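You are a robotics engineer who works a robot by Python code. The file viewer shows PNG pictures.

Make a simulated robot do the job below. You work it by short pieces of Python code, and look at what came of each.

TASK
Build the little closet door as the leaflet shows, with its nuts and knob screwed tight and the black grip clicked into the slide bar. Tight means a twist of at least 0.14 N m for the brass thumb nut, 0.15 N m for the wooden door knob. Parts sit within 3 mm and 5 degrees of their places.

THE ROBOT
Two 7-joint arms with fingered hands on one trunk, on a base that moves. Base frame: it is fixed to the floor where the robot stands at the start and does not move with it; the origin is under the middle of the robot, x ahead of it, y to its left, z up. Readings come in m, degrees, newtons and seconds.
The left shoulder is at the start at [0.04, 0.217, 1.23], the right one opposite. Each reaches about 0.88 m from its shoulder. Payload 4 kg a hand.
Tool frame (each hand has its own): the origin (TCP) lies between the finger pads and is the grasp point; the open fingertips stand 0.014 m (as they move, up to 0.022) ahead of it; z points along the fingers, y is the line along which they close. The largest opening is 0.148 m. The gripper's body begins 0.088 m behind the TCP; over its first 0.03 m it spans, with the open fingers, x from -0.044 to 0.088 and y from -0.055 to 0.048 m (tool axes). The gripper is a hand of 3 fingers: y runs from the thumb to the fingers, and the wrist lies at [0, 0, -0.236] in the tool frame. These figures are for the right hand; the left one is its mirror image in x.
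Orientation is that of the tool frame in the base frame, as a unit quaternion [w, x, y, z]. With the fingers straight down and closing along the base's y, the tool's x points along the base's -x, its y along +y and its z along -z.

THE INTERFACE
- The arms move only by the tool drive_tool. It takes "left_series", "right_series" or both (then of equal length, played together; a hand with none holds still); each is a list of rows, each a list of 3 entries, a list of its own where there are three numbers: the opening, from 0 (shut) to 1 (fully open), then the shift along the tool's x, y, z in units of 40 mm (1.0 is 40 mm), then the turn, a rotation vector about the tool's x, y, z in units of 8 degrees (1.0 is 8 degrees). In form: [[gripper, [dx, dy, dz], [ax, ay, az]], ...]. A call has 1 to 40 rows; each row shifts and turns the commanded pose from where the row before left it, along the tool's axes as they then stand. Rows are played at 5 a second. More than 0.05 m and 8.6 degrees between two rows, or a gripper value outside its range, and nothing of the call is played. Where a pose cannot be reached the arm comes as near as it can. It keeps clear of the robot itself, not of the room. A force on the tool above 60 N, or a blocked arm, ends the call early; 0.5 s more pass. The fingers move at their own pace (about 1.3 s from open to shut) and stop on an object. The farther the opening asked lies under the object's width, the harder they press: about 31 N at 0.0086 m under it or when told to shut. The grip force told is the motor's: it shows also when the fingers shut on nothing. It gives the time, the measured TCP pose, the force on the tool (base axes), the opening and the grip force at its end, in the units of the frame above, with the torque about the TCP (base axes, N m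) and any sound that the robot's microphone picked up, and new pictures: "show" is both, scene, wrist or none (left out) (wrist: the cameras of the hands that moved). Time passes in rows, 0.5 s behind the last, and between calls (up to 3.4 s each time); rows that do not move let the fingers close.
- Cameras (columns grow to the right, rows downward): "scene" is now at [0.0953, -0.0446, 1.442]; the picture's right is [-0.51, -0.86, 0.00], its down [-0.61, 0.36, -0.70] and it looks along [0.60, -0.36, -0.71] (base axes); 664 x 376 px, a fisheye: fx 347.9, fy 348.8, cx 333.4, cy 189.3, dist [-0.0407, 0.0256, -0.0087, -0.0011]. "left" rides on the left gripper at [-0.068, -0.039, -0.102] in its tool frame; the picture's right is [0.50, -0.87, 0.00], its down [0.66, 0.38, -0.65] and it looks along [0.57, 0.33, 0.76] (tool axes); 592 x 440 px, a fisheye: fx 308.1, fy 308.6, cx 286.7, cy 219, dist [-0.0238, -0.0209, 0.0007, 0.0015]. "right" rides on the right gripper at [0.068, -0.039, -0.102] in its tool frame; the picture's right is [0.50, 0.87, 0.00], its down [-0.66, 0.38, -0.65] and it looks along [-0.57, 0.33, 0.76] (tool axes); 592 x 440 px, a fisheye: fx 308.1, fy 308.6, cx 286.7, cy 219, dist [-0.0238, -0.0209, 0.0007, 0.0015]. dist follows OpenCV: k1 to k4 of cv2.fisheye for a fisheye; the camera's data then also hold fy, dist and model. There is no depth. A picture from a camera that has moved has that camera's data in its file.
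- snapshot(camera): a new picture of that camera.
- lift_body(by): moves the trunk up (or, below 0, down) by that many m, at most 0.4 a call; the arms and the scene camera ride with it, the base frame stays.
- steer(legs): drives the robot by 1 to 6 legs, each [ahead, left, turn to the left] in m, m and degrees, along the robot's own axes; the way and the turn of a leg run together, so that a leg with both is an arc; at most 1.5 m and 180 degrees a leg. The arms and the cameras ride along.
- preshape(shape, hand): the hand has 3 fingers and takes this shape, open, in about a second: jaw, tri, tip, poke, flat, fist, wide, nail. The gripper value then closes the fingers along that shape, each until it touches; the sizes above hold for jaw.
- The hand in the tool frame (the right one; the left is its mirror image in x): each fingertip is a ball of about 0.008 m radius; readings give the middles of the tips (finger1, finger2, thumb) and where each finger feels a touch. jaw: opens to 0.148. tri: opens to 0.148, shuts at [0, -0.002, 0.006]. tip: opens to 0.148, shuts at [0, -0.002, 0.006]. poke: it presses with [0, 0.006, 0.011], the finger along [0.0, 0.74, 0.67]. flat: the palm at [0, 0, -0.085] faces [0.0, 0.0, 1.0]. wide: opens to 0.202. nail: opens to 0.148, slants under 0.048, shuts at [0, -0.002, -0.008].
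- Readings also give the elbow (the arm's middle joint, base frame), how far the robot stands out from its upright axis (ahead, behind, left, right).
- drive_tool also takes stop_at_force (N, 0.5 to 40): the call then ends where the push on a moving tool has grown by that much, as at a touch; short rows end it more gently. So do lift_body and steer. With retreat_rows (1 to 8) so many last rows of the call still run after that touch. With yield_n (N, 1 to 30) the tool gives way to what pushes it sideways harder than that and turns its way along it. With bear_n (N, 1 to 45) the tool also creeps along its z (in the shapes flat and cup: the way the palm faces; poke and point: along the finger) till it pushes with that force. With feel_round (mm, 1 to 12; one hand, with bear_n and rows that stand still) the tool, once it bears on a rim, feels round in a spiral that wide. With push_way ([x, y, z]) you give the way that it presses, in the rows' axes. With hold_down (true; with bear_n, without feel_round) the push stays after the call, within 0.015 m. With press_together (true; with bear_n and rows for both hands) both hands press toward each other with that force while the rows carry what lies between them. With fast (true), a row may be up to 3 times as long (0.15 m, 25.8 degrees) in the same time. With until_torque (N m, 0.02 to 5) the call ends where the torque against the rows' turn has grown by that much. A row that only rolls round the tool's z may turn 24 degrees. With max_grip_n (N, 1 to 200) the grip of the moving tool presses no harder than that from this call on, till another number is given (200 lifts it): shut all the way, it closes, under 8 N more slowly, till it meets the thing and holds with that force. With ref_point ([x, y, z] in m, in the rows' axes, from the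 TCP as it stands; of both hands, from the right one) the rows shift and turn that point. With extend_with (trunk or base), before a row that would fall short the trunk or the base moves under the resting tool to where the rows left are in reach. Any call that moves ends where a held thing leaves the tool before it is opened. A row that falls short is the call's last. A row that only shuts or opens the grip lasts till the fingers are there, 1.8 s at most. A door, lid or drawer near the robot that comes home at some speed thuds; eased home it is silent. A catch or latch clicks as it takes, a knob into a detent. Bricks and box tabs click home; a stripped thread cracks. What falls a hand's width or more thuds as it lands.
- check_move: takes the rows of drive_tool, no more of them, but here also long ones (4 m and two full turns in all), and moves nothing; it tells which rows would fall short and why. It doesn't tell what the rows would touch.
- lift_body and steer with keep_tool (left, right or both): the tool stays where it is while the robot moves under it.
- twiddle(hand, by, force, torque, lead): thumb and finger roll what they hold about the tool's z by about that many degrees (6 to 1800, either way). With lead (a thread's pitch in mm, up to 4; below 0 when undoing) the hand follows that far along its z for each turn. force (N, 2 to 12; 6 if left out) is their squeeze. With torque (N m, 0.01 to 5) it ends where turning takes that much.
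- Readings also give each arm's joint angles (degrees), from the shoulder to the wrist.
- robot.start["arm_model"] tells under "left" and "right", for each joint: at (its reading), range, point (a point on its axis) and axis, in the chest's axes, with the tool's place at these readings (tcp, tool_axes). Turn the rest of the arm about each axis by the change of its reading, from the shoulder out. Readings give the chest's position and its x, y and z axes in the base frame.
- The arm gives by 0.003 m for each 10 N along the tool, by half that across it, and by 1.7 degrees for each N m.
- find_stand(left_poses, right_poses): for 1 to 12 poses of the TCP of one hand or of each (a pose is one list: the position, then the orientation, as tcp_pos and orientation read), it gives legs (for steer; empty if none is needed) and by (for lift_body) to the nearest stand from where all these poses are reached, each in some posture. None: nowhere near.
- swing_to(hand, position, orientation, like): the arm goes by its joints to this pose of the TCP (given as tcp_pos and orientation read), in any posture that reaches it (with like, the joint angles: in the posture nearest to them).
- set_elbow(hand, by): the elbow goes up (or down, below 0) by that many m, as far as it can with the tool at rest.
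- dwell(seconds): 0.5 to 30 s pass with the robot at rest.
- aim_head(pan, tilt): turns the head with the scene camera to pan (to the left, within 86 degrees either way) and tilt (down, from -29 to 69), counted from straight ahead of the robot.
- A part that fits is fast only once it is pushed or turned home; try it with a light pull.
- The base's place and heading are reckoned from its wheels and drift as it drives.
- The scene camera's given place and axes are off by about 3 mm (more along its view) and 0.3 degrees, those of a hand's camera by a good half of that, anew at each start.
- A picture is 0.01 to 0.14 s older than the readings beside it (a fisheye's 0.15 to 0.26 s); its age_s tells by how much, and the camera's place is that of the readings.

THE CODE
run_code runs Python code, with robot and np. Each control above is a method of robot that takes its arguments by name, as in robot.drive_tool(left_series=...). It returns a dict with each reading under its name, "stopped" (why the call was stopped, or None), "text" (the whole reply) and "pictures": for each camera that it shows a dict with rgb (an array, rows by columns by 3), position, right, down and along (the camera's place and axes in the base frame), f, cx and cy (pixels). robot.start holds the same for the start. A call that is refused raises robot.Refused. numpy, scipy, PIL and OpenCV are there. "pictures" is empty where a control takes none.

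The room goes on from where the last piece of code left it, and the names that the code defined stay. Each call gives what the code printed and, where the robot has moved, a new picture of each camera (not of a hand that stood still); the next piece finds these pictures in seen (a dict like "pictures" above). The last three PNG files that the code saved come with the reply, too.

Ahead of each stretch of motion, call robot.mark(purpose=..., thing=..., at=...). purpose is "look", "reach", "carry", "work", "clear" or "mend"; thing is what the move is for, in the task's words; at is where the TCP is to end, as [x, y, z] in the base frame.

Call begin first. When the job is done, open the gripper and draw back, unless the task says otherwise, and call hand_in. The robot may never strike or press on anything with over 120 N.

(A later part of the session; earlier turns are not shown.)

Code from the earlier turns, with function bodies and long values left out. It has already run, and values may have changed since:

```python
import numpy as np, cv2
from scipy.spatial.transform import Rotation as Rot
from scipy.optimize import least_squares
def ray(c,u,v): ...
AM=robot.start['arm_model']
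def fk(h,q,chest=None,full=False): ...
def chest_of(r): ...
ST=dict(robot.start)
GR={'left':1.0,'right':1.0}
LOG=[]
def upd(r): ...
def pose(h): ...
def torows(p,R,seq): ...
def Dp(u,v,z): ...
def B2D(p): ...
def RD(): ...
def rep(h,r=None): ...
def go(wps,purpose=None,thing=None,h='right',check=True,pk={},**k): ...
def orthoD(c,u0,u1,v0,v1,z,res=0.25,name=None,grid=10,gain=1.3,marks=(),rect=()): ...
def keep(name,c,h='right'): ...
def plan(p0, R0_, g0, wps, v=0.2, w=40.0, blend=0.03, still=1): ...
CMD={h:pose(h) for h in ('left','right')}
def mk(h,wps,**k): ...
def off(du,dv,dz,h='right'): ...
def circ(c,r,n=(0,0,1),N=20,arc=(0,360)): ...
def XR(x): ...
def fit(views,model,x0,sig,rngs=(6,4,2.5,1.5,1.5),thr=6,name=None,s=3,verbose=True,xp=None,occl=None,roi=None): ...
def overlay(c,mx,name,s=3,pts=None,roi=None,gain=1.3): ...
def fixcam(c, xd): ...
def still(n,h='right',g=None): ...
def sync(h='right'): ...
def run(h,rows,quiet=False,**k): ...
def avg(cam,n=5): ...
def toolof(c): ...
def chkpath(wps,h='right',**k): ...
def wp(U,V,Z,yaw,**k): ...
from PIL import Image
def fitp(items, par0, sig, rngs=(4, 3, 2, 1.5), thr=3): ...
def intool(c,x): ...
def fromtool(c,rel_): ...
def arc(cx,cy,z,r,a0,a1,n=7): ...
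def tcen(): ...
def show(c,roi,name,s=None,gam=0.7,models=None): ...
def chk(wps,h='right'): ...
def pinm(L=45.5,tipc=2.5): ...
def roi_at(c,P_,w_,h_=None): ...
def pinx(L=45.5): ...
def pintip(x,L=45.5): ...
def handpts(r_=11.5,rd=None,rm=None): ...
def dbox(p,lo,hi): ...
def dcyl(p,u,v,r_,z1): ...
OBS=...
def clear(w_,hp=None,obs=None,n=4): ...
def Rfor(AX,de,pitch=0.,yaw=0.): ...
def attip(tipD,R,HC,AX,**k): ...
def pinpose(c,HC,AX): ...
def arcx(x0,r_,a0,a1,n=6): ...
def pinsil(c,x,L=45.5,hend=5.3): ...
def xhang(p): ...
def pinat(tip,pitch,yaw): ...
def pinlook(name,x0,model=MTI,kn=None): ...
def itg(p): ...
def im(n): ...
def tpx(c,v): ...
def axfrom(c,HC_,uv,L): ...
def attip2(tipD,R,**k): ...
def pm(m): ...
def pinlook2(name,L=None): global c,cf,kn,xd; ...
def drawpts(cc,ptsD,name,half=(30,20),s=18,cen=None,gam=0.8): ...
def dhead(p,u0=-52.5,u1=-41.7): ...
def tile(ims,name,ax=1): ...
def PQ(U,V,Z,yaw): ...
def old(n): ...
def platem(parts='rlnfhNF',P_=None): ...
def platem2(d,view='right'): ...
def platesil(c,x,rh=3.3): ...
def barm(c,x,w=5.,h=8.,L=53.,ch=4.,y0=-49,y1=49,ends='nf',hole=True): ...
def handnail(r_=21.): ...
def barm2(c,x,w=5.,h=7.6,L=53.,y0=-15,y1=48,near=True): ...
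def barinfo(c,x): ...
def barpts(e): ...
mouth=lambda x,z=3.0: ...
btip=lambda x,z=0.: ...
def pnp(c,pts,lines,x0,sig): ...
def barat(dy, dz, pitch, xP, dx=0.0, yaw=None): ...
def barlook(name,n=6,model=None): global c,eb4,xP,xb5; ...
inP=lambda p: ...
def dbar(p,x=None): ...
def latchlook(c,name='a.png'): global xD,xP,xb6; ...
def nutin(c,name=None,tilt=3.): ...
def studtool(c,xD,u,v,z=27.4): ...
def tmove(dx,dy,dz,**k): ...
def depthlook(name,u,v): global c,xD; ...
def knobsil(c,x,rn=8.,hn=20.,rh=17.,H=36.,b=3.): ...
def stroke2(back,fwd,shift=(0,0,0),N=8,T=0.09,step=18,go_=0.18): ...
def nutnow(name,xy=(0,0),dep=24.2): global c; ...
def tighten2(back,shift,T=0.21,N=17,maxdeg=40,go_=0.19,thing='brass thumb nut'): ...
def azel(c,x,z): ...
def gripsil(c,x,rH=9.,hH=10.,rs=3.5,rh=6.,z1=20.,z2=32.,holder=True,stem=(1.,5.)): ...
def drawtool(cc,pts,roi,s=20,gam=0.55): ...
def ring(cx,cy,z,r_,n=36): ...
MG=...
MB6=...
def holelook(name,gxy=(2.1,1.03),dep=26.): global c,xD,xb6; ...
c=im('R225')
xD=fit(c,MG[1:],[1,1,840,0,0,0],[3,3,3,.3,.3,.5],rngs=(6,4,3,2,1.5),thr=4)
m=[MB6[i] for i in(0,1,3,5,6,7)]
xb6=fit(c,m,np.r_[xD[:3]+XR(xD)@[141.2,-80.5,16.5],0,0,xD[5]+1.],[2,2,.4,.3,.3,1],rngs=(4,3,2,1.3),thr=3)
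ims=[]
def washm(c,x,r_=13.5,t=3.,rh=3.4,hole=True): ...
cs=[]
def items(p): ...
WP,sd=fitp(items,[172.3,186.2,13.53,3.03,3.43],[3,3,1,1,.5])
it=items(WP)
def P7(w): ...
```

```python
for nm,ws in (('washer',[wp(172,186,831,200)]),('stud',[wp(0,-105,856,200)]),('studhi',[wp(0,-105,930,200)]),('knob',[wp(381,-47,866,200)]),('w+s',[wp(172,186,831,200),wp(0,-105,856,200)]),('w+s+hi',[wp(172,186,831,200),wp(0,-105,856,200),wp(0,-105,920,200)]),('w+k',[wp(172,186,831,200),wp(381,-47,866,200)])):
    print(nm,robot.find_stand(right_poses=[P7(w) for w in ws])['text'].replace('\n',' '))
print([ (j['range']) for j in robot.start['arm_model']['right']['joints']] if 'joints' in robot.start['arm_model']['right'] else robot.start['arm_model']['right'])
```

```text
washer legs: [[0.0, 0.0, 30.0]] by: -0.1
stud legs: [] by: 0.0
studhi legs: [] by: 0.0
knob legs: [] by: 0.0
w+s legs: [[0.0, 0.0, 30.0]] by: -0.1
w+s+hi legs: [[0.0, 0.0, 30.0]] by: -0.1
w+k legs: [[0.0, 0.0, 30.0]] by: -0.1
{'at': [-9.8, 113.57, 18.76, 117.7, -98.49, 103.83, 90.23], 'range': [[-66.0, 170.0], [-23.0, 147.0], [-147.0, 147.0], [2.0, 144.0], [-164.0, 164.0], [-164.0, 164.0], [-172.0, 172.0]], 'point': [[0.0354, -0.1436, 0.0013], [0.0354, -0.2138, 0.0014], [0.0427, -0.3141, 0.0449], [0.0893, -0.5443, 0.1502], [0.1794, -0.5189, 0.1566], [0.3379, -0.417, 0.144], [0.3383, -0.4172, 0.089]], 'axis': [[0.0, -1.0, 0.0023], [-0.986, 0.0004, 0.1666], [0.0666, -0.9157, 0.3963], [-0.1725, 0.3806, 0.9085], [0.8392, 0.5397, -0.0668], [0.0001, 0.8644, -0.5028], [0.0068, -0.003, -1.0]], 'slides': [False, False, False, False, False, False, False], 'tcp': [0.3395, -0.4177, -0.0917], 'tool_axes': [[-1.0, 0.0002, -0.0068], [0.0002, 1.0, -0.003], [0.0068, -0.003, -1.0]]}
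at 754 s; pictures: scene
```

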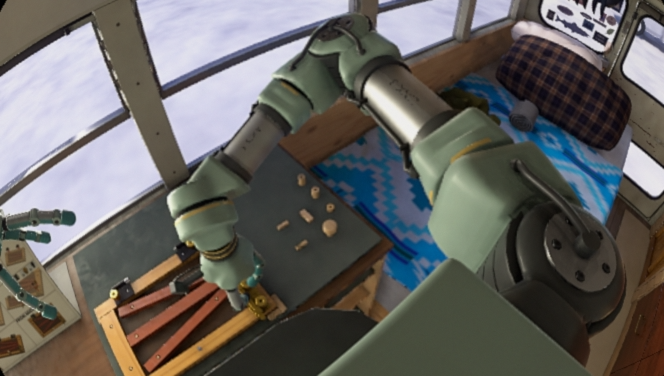

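```python
def ikq(w,dz=0.,q0=None):
    ch=chest_of(ST); q0=np.array(ST['right_joint angles'] if q0 is None else q0,float); rg=np.array(AM['right']['range'])
    def f(q):
        p,R=fk('right',q,ch); return np.r_[(p-w['p']-[0,0,dz])*1000,np.degrees(Rot.from_matrix(R@w['R'].T).as_rotvec())*3,(q-q0)*0.01]
    so=least_squares(f,np.clip(q0,rg[:,0]+1,rg[:,1]-1),bounds=(rg[:,0],rg[:,1])); return so.x.round(0),round(float(np.linalg.norm(so.fun[:6])),1)
for dz in (0.05,0.07,0.09,0.11):
    print(dz,'washer',ikq(wp(172,186,831,200),dz),'stud',ikq(wp(0,-105,890,200),dz),ikq(wp(0,-105,930,200),dz))
for dz in (70,90,110):
    print(dz); chkpath([wp(172,186,900+dz,200),wp(172,186,825+dz,200),wp(0,-105,930+dz,200),wp(0,-105,856+dz,200)])
    chkpath([wp(0,-105,930+dz,300),wp(0,-105,890+dz,300),wp(0,-105,890+dz,200),wp(0,-105,890+dz,100),wp(0,-105,890+dz,10)])
```

```text
0.05 washer (array([  76.,    4., -102.,   28., -109.,   84., -109.]), 0.0) stud (array([  82.,    5., -105.,  109., -131.,   93.,  -32.]), 0.0) (array([  86.,    6., -102.,  111., -127.,   95.,  -32.]), 0.0)
0.07 washer (array([  78.,    6., -103.,   34., -109.,   86., -107.]), 0.0) stud (array([  84.,    6., -103.,  110., -129.,   94.,  -32.]), 0.0) (array([  89.,    6., -101.,  112., -124.,   96.,  -32.]), 0.0)
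0.09 washer (array([  81.,    8., -104.,   38., -109.,   87., -105.]), 0.0) stud (array([  86.,    6., -102.,  111., -127.,   95.,  -32.]), 0.0) (array([  91.,    6., -100.,  113., -122.,   97.,  -32.]), 0.0)
0.11 washer (array([  83.,    9., -104.,   41., -109.,   89., -104.]), 0.0) stud (array([  89.,    6., -101.,  112., -124.,   96.,  -32.]), 0.0) (array([  94.,    6.,  -98.,  113., -120.,   97.,  -33.]), 0.0)
70
every row is in reach
every row is in reach
90
every row is in reach
every row is in reach
110
every row is in reach
every row is in reach
at 754 s; pictures: scene
```

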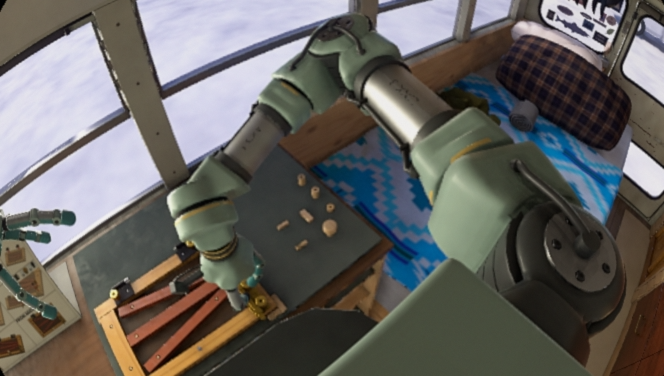

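```python
last=None
for r in LOG:
    if 'chest position' in r:
        k=(tuple(np.round(r['chest position'],2)),tuple(np.round(r['robot x, y, heading'],1)))
        if k!=last: print(round(r['time']),r['chest position'],r['robot x, y, heading'],r['stands out']); last=k
print(ST['stands out'],B2D([*ST['robot x, y, heading'][:2],0]).round(0))
```

```text
5 [0.0057, -0.0009, 1.2265] [0.0015, -0.0019, -0.1] [0.845, 0.276, 0.372, 0.629]
9 [0.0047, -0.003, 1.227] [0.0015, -0.0019, -0.1] [0.836, 0.276, 0.276, 0.629]
15 [0.1303, -0.0426, 1.229] [0.125, -0.0428, 19.2] [0.573, 0.276, 0.543, 0.628]
520 [0.1329, -0.0418, 1.2985] [0.1249, -0.0428, 19.2] [0.575, 0.276, 0.544, 0.58]
522 [0.1332, -0.0441, 1.2982] [0.1271, -0.0435, -14.1] [0.575, 0.276, 0.544, 0.579]
523 [0.1312, -0.0469, 1.2983] [0.1271, -0.0434, -14.1] [0.575, 0.276, 0.544, 0.58]
535 [0.1322, -0.0435, 1.2985] [0.1271, -0.0434, -14.1] [0.575, 0.276, 0.545, 0.428]
546 [0.1334, -0.0458, 1.296] [0.1271, -0.0434, -14.1] [0.575, 0.276, 0.543, 0.615]
556 [0.1311, -0.0449, 1.2981] [0.1271, -0.0434, -14.1] [0.575, 0.276, 0.545, 0.402]
578 [0.1322, -0.0462, 1.2947] [0.1271, -0.0434, -14.1] [0.597, 0.276, 0.544, 0.539]
586 [0.1337, -0.0439, 1.2934] [0.1271, -0.0434, -14.1] [0.575, 0.276, 0.545, 0.416]
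594 [0.1312, -0.0462, 1.2945] [0.1271, -0.0434, -14.1] [0.575, 0.276, 0.545, 0.441]
599 [0.1341, -0.0443, 1.2957] [0.1271, -0.0434, -14.1] [0.575, 0.276, 0.545, 0.401]
609 [0.1336, -0.0448, 1.2943] [0.1271, -0.0434, -14.1] [0.575, 0.276, 0.545, 0.401]
618 [0.1326, -0.0452, 1.2959] [0.1271, -0.0434, -14.1] [0.575, 0.276, 0.545, 0.401]
622 [0.133, -0.0433, 1.2939] [0.1271, -0.0434, -14.1] [0.575, 0.276, 0.544, 0.442]
627 [0.134, -0.0453, 1.2959] [0.1271, -0.0434, -14.1] [0.575, 0.276, 0.545, 0.405]
631 [0.1322, -0.0445, 1.2936] [0.1271, -0.0434, -14.1] [0.575, 0.276, 0.544, 0.441]
636 [0.1323, -0.0446, 1.2959] [0.1271, -0.0434, -14.1] [0.575, 0.276, 0.545, 0.403]
648 [0.1326, -0.046, 1.2967] [0.1271, -0.0434, -14.1] [0.575, 0.276, 0.544, 0.573]
656 [0.1324, -0.0435, 1.2954] [0.1271, -0.0434, -14.1] [0.575, 0.276, 0.545, 0.423]
671 [0.1318, -0.0452, 1.2966] [0.1271, -0.0434, -14.1] [0.574, 0.276, 0.544, 0.44]
676 [0.1321, -0.0446, 1.2953] [0.1271, -0.0434, -14.1] [0.574, 0.276, 0.545, 0.404]
685 [0.1319, -0.0441, 1.2929] [0.1271, -0.0434, -14.1] [0.574, 0.276, 0.544, 0.405]
689 [0.1314, -0.045, 1.2977] [0.1271, -0.0434, -14.1] [0.574, 0.276, 0.544, 0.446]
699 [0.1323, -0.0451, 1.2976] [0.1271, -0.0434, -14.1] [0.574, 0.276, 0.545, 0.446]
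704 [0.1311, -0.0429, 1.2955] [0.1271, -0.0434, -14.1] [0.574, 0.276, 0.545, 0.405]
708 [0.1319, -0.0454, 1.2968] [0.1271, -0.0434, -14.1] [0.575, 0.276, 0.544, 0.445]
716 [0.1322, -0.0436, 1.2962] [0.1271, -0.0434, -14.1] [0.574, 0.276, 0.544, 0.446]
726 [0.1326, -0.0457, 1.2998] [0.1271, -0.0434, -14.1] [0.575, 0.276, 0.543, 0.583]
734 [0.1331, -0.0442, 1.2989] [0.1271, -0.0434, -14.1] [0.575, 0.276, 0.545, 0.418]
[0.575, 0.276, 0.545, 0.42] [  51. -462.    0.]
at 754 s; pictures: none, as the robot has not moved
```

```python
robot.mark(purpose='reach',thing='brass washer',at=[float(x) for x in Dp(172,186,880)])
r=upd(robot.preshape(shape='nail',hand='right')); GR['right']=1.0; sync('left')
w1=wp(150,-20,965,228,g=0.27); w2=wp(172,186,960,200)
rr=mk('right',[w1,w2],v=0.17,w=35,blend=0.03,still=1)
rl=mk('left',[dict(p=off(-130,0,30,'left'),R=CMD['left'][1])],v=0.09,still=1); print(len(rr),len(rl),GR)
n=max(len(rr),len(rl)); rr+= [[rr[-1][0],[0,0,0],[0,0,0]]]*(n-len(rr)); rl+=[[rl[-1][0],[0,0,0],[0,0,0]]]*(n-len(rl))
t=robot.check_move(left_series=rl,right_series=rr)['text']; print(t[:200])
if t.startswith('every'):
    r=upd(robot.drive_tool(left_series=rl,right_series=rr)); GR['right']=0.27; sync(); sync('left'); rep('right',r); rep('left')
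```

```text
11 10 {'left': 1.0, 'right': 1.0}
every row is in reach
left fingertips at the last pose, as now bent (base frame): [[0.613, 0.16, 1.149], [0.639, 0.04, 1.221], [0.744, 0.104, 1.149]]
right fingertips at the last pose, as now bent (ba
right t=758.5 D=[172.5 185.6 961.1] yaw=-159.55 lean=[-0.18  0.18] gap=39.8 gf=0.1 Fuvz=[ 0.5 -0.2  0.3] Muvz=[ 0.03 -0.01  0.  ] q=[87, 11, -109, 47, -104, 87, -100] elz=1.27
   tips [[24.2, 13.8, -7.3], [-23.7, 14.4, -8.3], [0.4, -27.6, -8.5]]
left t=758.5 D=[-224.9   22.9 1178.7] yaw=116.82 lean=[32.85 -5.39] gap=147.9 gf=0.1 Fuvz=[-0.2 -0.1  0.5] Muvz=[-0.03  0.    0.02] q=[108, 59, -103, 88, -77, 97, 18] elz=1.36
   tips [[-71.5, 40.6, 5.9], [70.2, 41.4, 5.6], [0.0, -82.5, 6.3]]
at 759 s; pictures: scene, right, left
```

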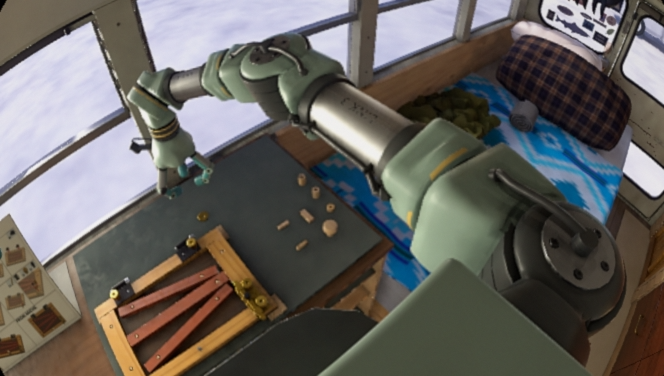

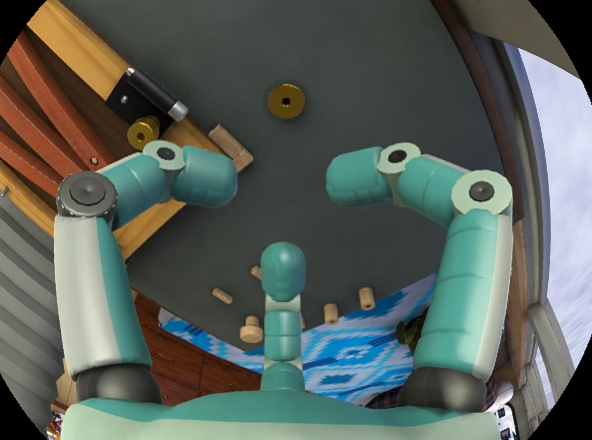

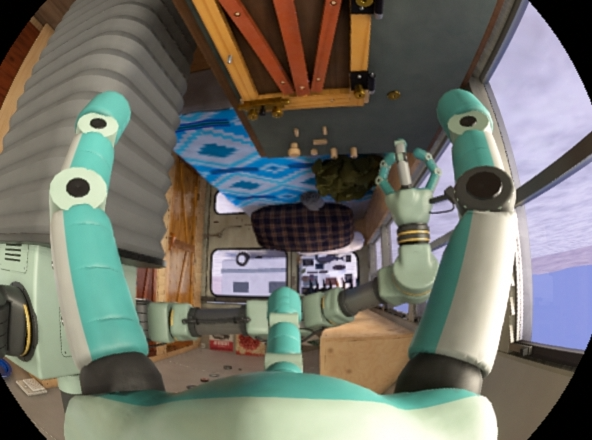

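```python
keep('R226',avg('right',4))
r=upd(robot.lift_body(by=-0.08)); sync(); sync('left'); rep('right',r)
upd(robot.dwell(seconds=0.5)); sync()
c=keep('R227',avg('right',5))
cs=[im('R226'),c]
def items(p):
    return [(c_,washm(c_,x,*p[4:7]),x) for c_,x in zip(cs,[np.array([p[0],p[1],831.5,0,0,0]),np.array([p[2],p[3],831.5,0,0,0])])]
x0s=[]
for c_ in cs:
    x0=np.array([172.5,187,831.5,0,0,0]); x0s+=list(fit(c_,washm(c_,x0,14.5,3,3.4),x0,[4,4,.05,.05,.05,.01],rngs=(10,8,6,4,3,2),thr=3)[:2])
WP,sd=fitp(items,x0s+[14.53,3.03,3.43],[3,3,3,3,1,1,.5]); print(WP.round(2),sd.round(2))
it=items(WP); overlay(it[1][0],[it[1][1:]],'a.png',s=12); print(intool(c,it[1][2])[0].round(2))
Image.fromarray(c['rgb']).resize((1184,880),Image.BICUBIC).save('c.png')
```

```text
right t=760.3 D=[171.8 184.4 881.4] yaw=-159.78 lean=[-0.14  0.08] gap=39.8 gf=0.0 Fuvz=[-0.  -0.7  1. ] Muvz=[ 0.01  0.03 -0.01] q=[88, 11, -109, 47, -104, 87, -100] elz=1.19
   tips [[24.2, 13.8, -7.3], [-23.7, 14.4, -8.3], [0.4, -27.6, -8.5]]
fit [173.81 188.55 831.49   0.    -0.    -0.  ] sd [0.07 0.08 0.05 0.05 0.05 0.01] n 156 med 0.32
fit [173.86 186.47 831.49   0.     0.01  -0.  ] sd [0.06 0.06 0.05 0.05 0.05 0.01] n 156 med 0.31
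[174.36 188.18 174.78 185.63  14.75   0.23   3.14] [0.08 0.08 0.09 0.08 0.05 0.23 0.08]
[ 1.95  2.04 48.8 ]
at 761 s; pictures: scene, right, left, a.png, c.png
```

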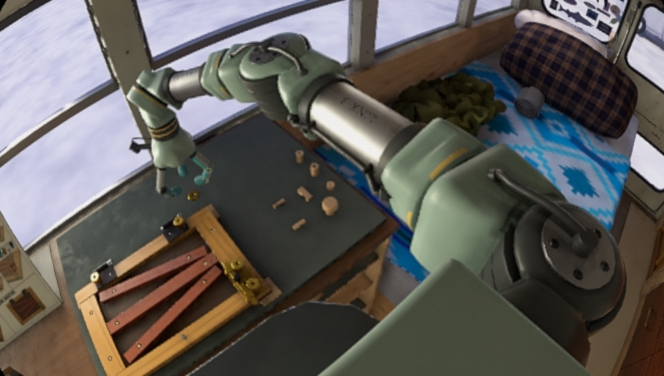

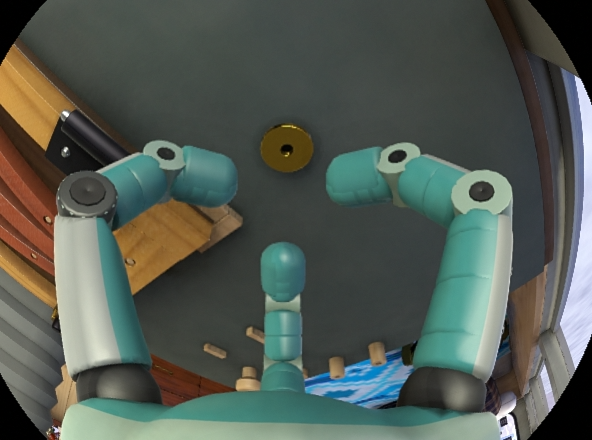

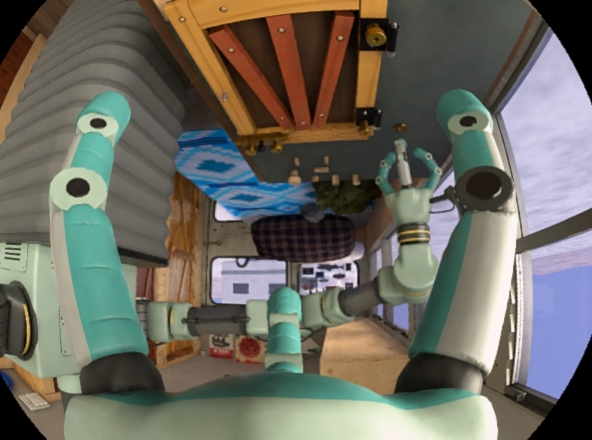

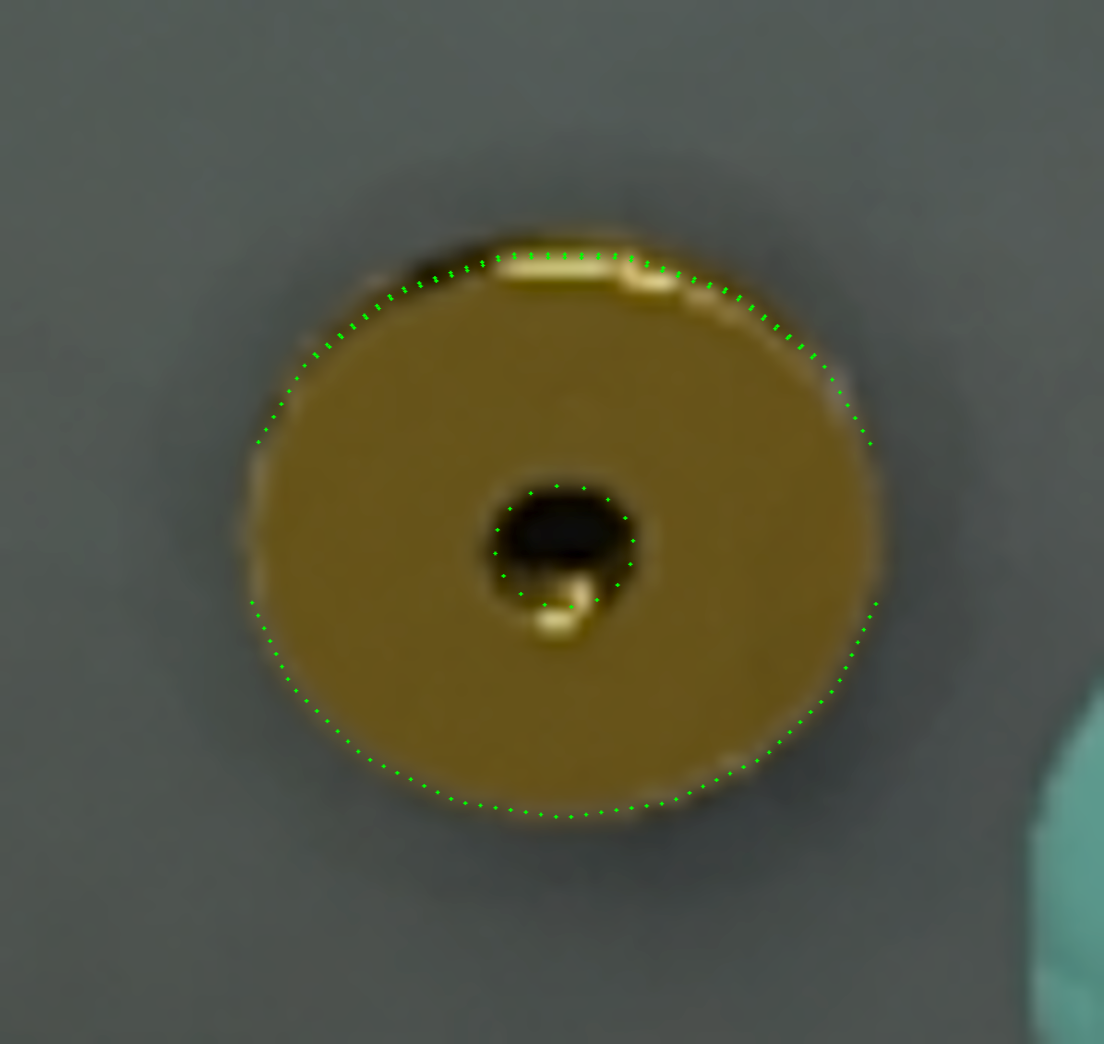

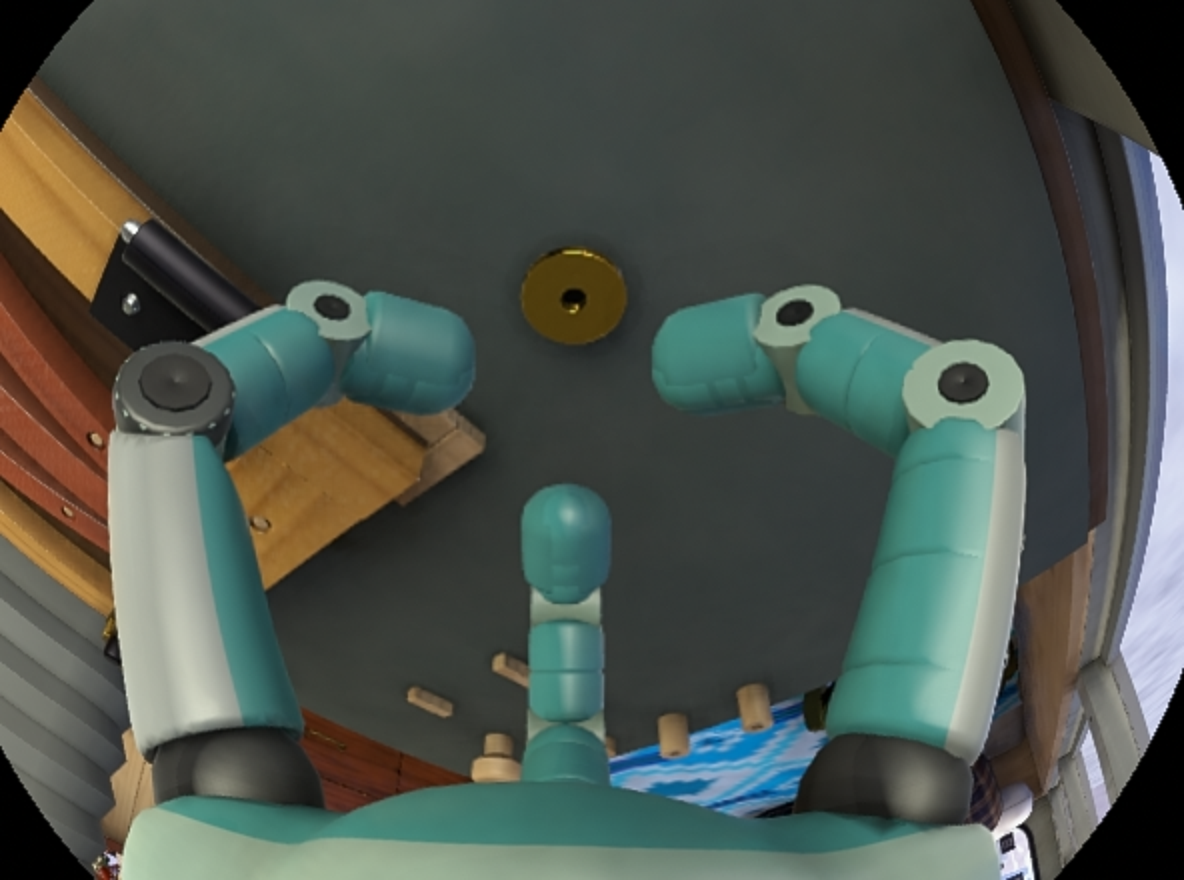

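```python
p0_,R0_=CMD['right']; w1=tmove(1.7,0.8,20); w2=tmove(1.7,0.8,44); w3=tmove(1.7,0.8,53)
print(clear(w3,handnail(27.7),{k:v for k,v in OBS.items() if k!='mat'}))
robot.mark(purpose='reach',thing='brass washer',at=[float(x) for x in w3['p']])
r=run('right',torows(p0_,R0_,plan(p0_,R0_,0.27,[w1,w2],v=0.06,blend=0.008,still=0)),quiet=True)
p0_,R0_=CMD['right']
r=run('right',torows(p0_,R0_,plan(p0_,R0_,0.27,[w3],v=0.008,still=0)),stop_at_force=2.5)
c=keep('R228',avg('right',5))
def washm2(c,x,r_=14.5,t=3.,rh=3.2,far=True):
    az,el=azel(c,x,t)
    return arc(0,0,t-.2,r_-.1,az+75,az+285,12)+arc(0,0,t-.1,rh,az-90,az+90,6)+arc(0,0,0.2,r_,az-70,az+70,7)
x0=fromtool(c,(np.array([1.5,0.5,0.5]),toolof(c)[1].T@RD())); m=washm2(c,x0)
xW=fit(c,m,x0,[3,3,1,.2,.2,.01],rngs=(8,6,4,3,2,1.5),thr=3); overlay(c,[(m,xW)],'a.png',s=8); print(intool(c,xW)[0].round(2))
```

```text
[('th2/kn1', 15.1), ('th1/kn1', 15.6), ('f21/jig', 17.1), ('f20/jig', 17.6)]
right t=764.0 D=[172.5 186.5 831.5] yaw=-159.78 lean=[-0.14  0.08] gap=39.4 gf=0.0 Fuvz=[-0.5  0.6  1.2] Muvz=[-0.03 -0.05 -0.01] q=[82, 8, -109, 40, -103, 84, -103] elz=1.16
   tips [[24.2, 13.8, -7.3], [-23.7, 14.4, -8.3], [0.4, -27.6, -8.5]]
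  STOPPED: stopped in row 7 (right hand): the force on the tool changed by as much as was asked; the commanded pose now lies on the row's line, as far along as the tool got
  | right_touch: [-, [-0.0201, 0.0117, 0.0001], -]
  | stopped in row 7 (right hand): the force on the tool changed by as much as was asked; the commanded pose now lies on the row's line, as far along as the tool got
fit [178.34 185.14 829.95   0.16   0.22  -0.  ] sd [0.18 0.15 0.28 0.19 0.19 0.01] n 122 med 0.37
[-2.26  2.69  3.45]
at 764 s; pictures: scene, right, a.png
```

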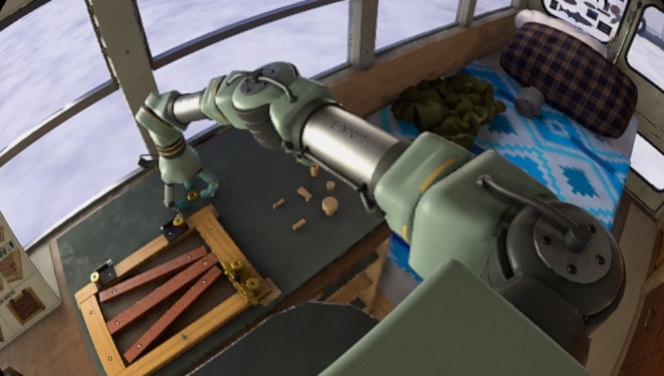

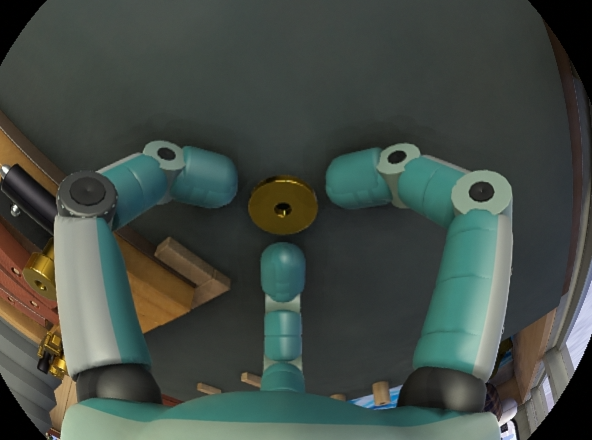

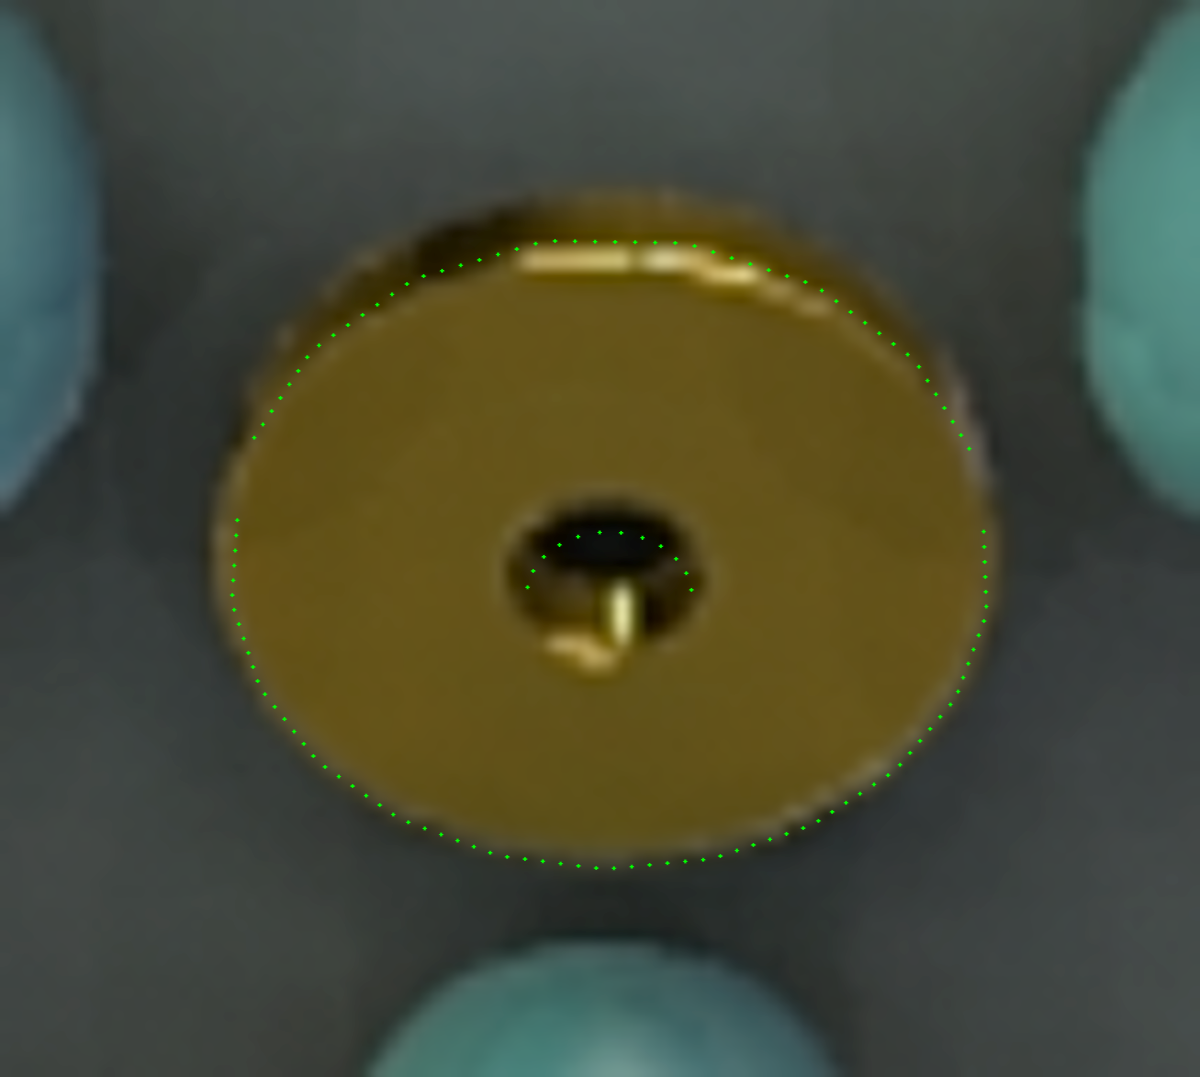

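```python
def ontool(cc,u,v,dep):
    pt,Rt=toolof(cc); o=Rt.T@(cc['position']-pt)*1000; d_=Rt.T@ray(cc,u,v); return o+d_*(dep-o[2])/d_[2]
roi=(243,168,323,242); I=drawtool(c,[],roi,14,gam=0.7); Image.fromarray(I).save('a.png')
def wfit(cc,x0,sig,t=3.,r_=14.5,name=None,rngs=(2,1.5,1.2),rh=3.3):
    az,el=azel(cc,x0,t)
    m=arc(0,0,t-.2,r_-.1,az+85,az+275,12)+arc(0,0,t-.1,rh,az-100,az+100,6)+arc(0,0,0.2,r_,az-75,az+75,7)
    x=fit(cc,m,x0,sig,rngs=rngs,thr=2,verbose=False)
    if name: overlay(cc,[(m,x)],name,s=8)
    return x
for t_,r_ in((3,14.5),(3,15),(3.5,14.7)):
    x0=fromtool(c,(np.array([0.6,1.0,0.2]),toolof(c)[1].T@RD())); xW=wfit(c,x0,[3,3,.05,.05,.05,.01],t_,r_,'b.png' if (t_,r_)==(3,14.5) else None,rngs=(3,2,1.5,1.2)); print(t_,r_,intool(c,xW)[0].round(2))
```

```text
3 14.5 [0.77 0.9  0.2 ]
3 15 [0.99 0.92 0.22]
3.5 14.7 [1.23 0.72 0.22]
at 764 s; pictures: a.png, b.png
```

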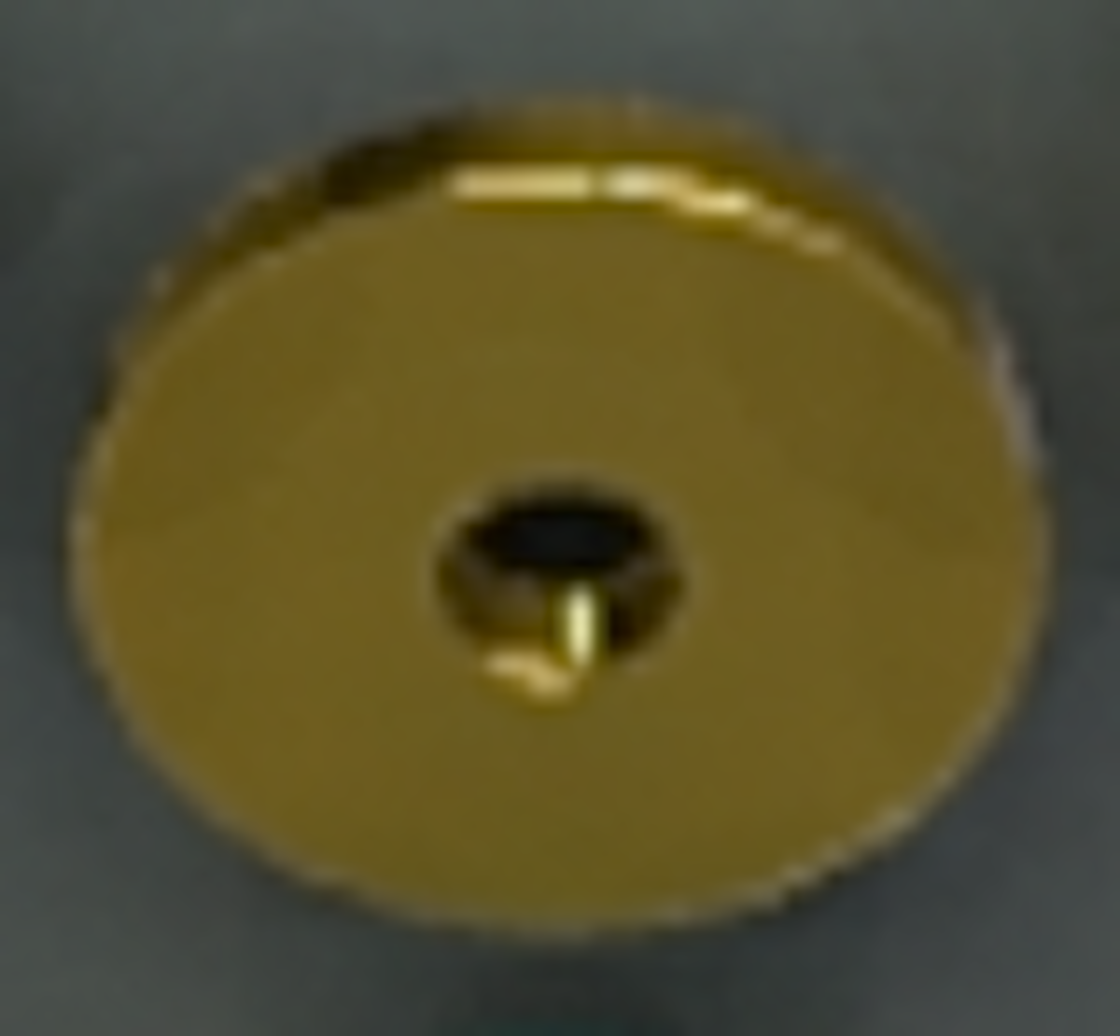

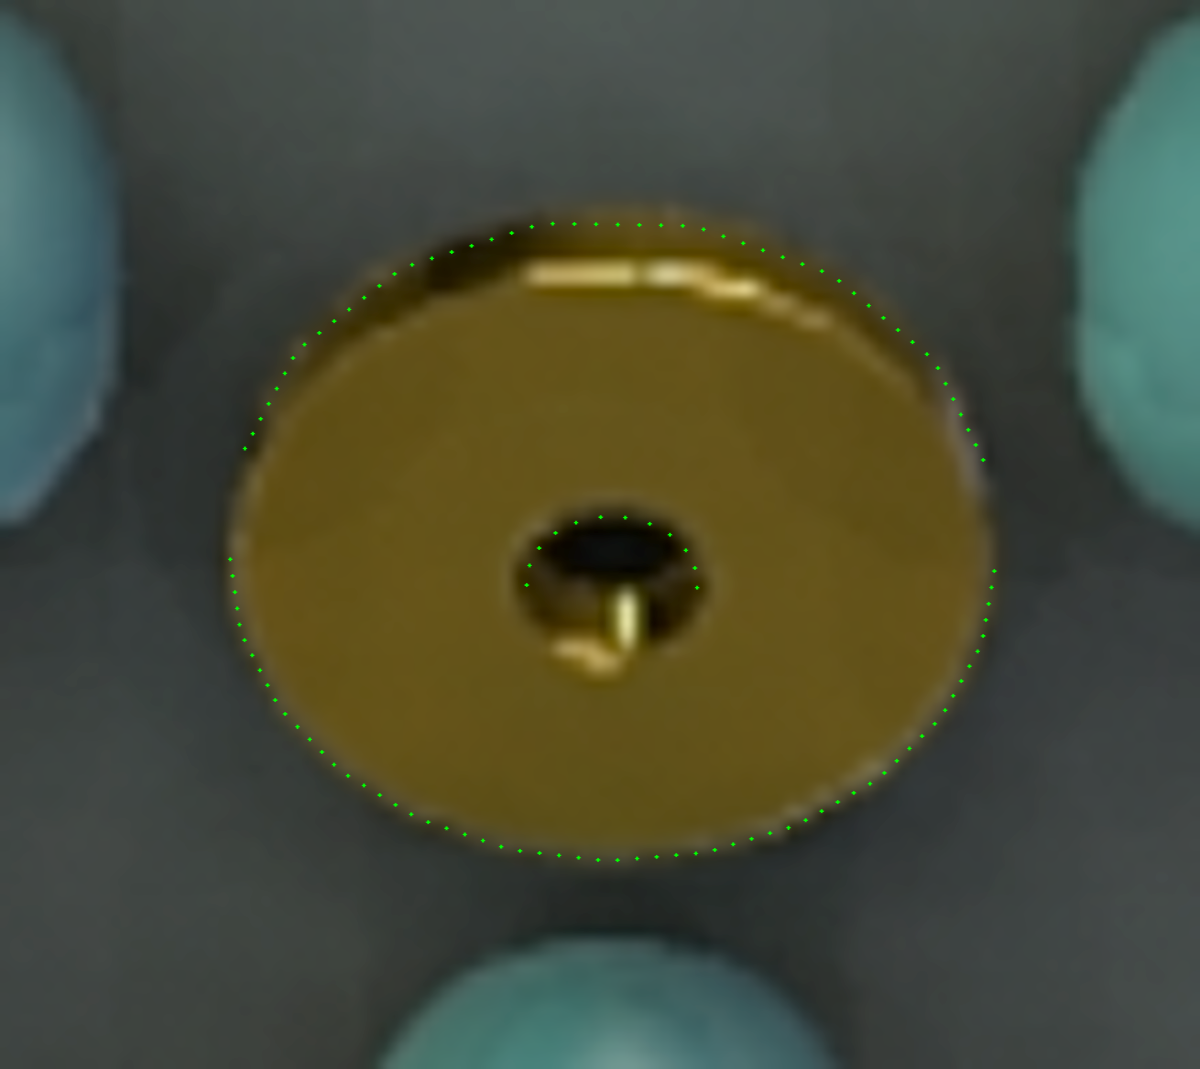

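```python
r=run('right',still(8,g=0.0),max_grip_n=5,bear_n=3); print(tcen())
c=keep('R229',avg('right',5)); Image.fromarray(drawtool(c,[],(223,153,343,263),10,gam=0.7)).save('a.png')
```

```text
right t=766.5 D=[174.7 186.4 832.8] yaw=-159.78 lean=[-0.14  0.08] gap=22.4 gf=4.9 Fuvz=[ 0.7 -0.2  3.1] Muvz=[-0.04 -0.   -0.01] q=[82, 8, -109, 40, -103, 84, -103] elz=1.16
   tips [[15.6, 9.5, -8.3], [-14.9, 9.3, -7.6], [1.1, -19.7, -9.4]]
  | right_mean force: [0.3, -0.39, 3.03]
  | right_touch: [[0.0133, 0.0033, -0.0019], [-0.0112, 0.0048, -0.0031], [0.0002, -0.0153, -0.0042]]
[ 0.6958 -1.736 ]
at 767 s; pictures: scene, right, a.png
```

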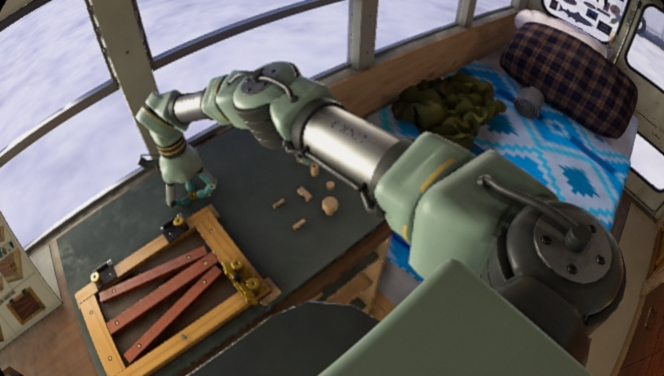

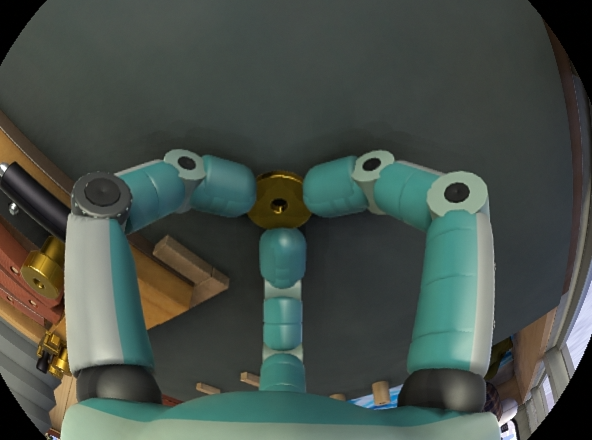

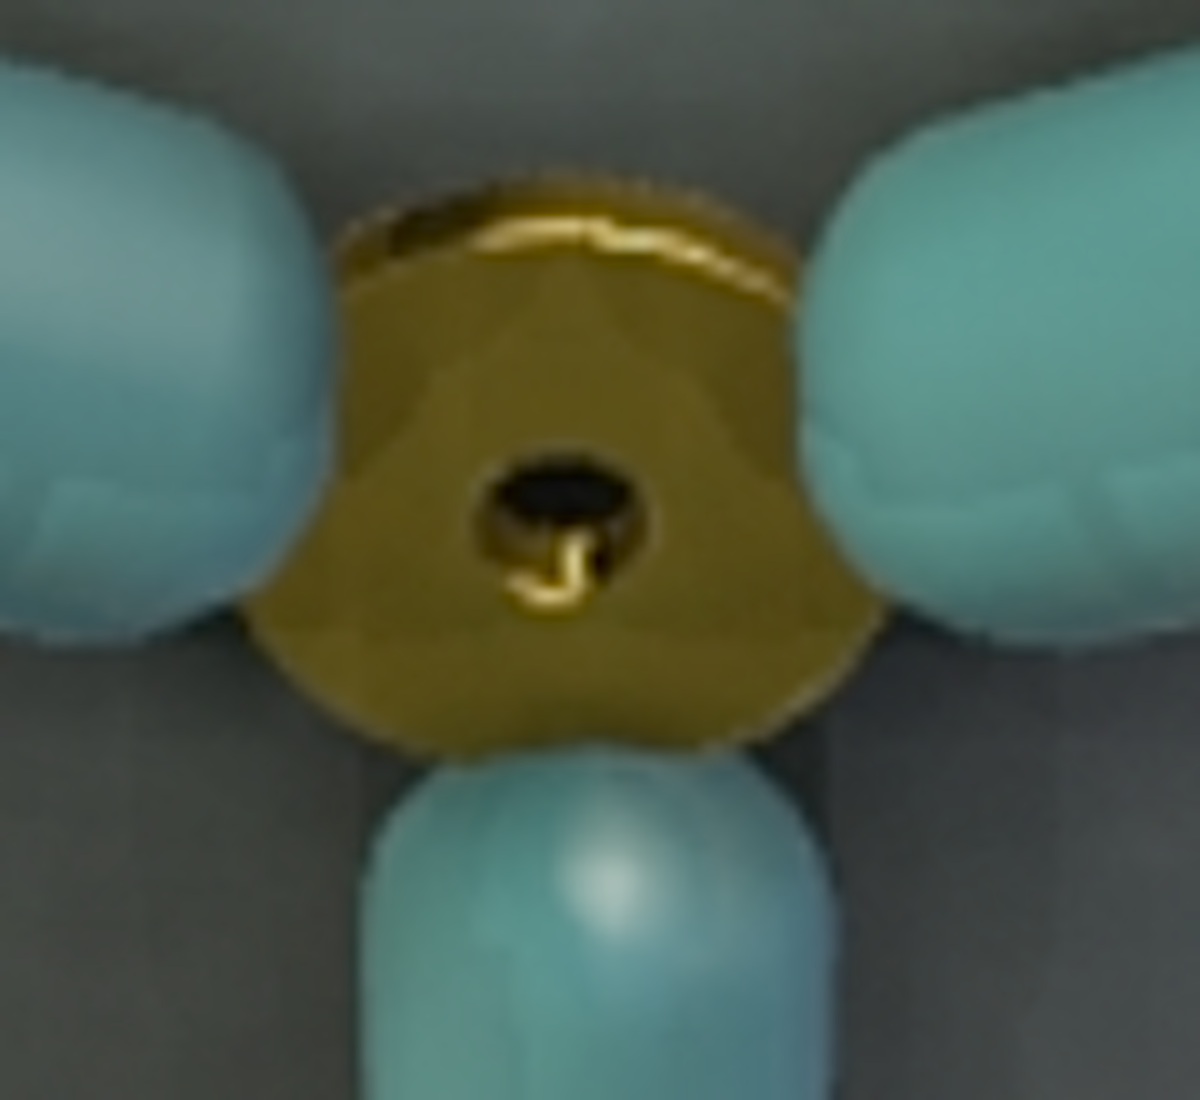

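```python
robot.mark(purpose='carry',thing='brass washer',at=[float(x) for x in Dp(0,-105,885)])
r=run('right',[[0.0,[0,0,-dz/40],[0,0,0]] for dz in (4,6,8)]+still(2)); print(tcen())
c=keep('R230',avg('right',5)); Image.fromarray(drawtool(c,[],(223,153,343,263),10,gam=0.7)).save('a.png')
```

```text
right t=768.0 D=[173.8 187.1 848.6] yaw=-159.78 lean=[-0.14  0.08] gap=8.3 gf=0.1 Fuvz=[ 0.2 -0.6  0.2] Muvz=[ 0.   -0.01 -0.01] q=[84, 9, -109, 42, -103, 85, -102] elz=1.17
   tips [[10.8, 4.8, -7.9], [-10.4, 5.4, -7.3], [0.5, -13.0, -7.5]]
  STOPPED: stopped in row 5 (right hand): the held thing left the tool; the commanded pose is now the measured one
  | right_mean force: [-0.23, 0.04, -0.35]
  | stopped in row 5 (right hand): the held thing left the tool; the commanded pose is now the measured one
[ 0.6958 -1.736 ]
at 768 s; pictures: scene, right, a.png
```

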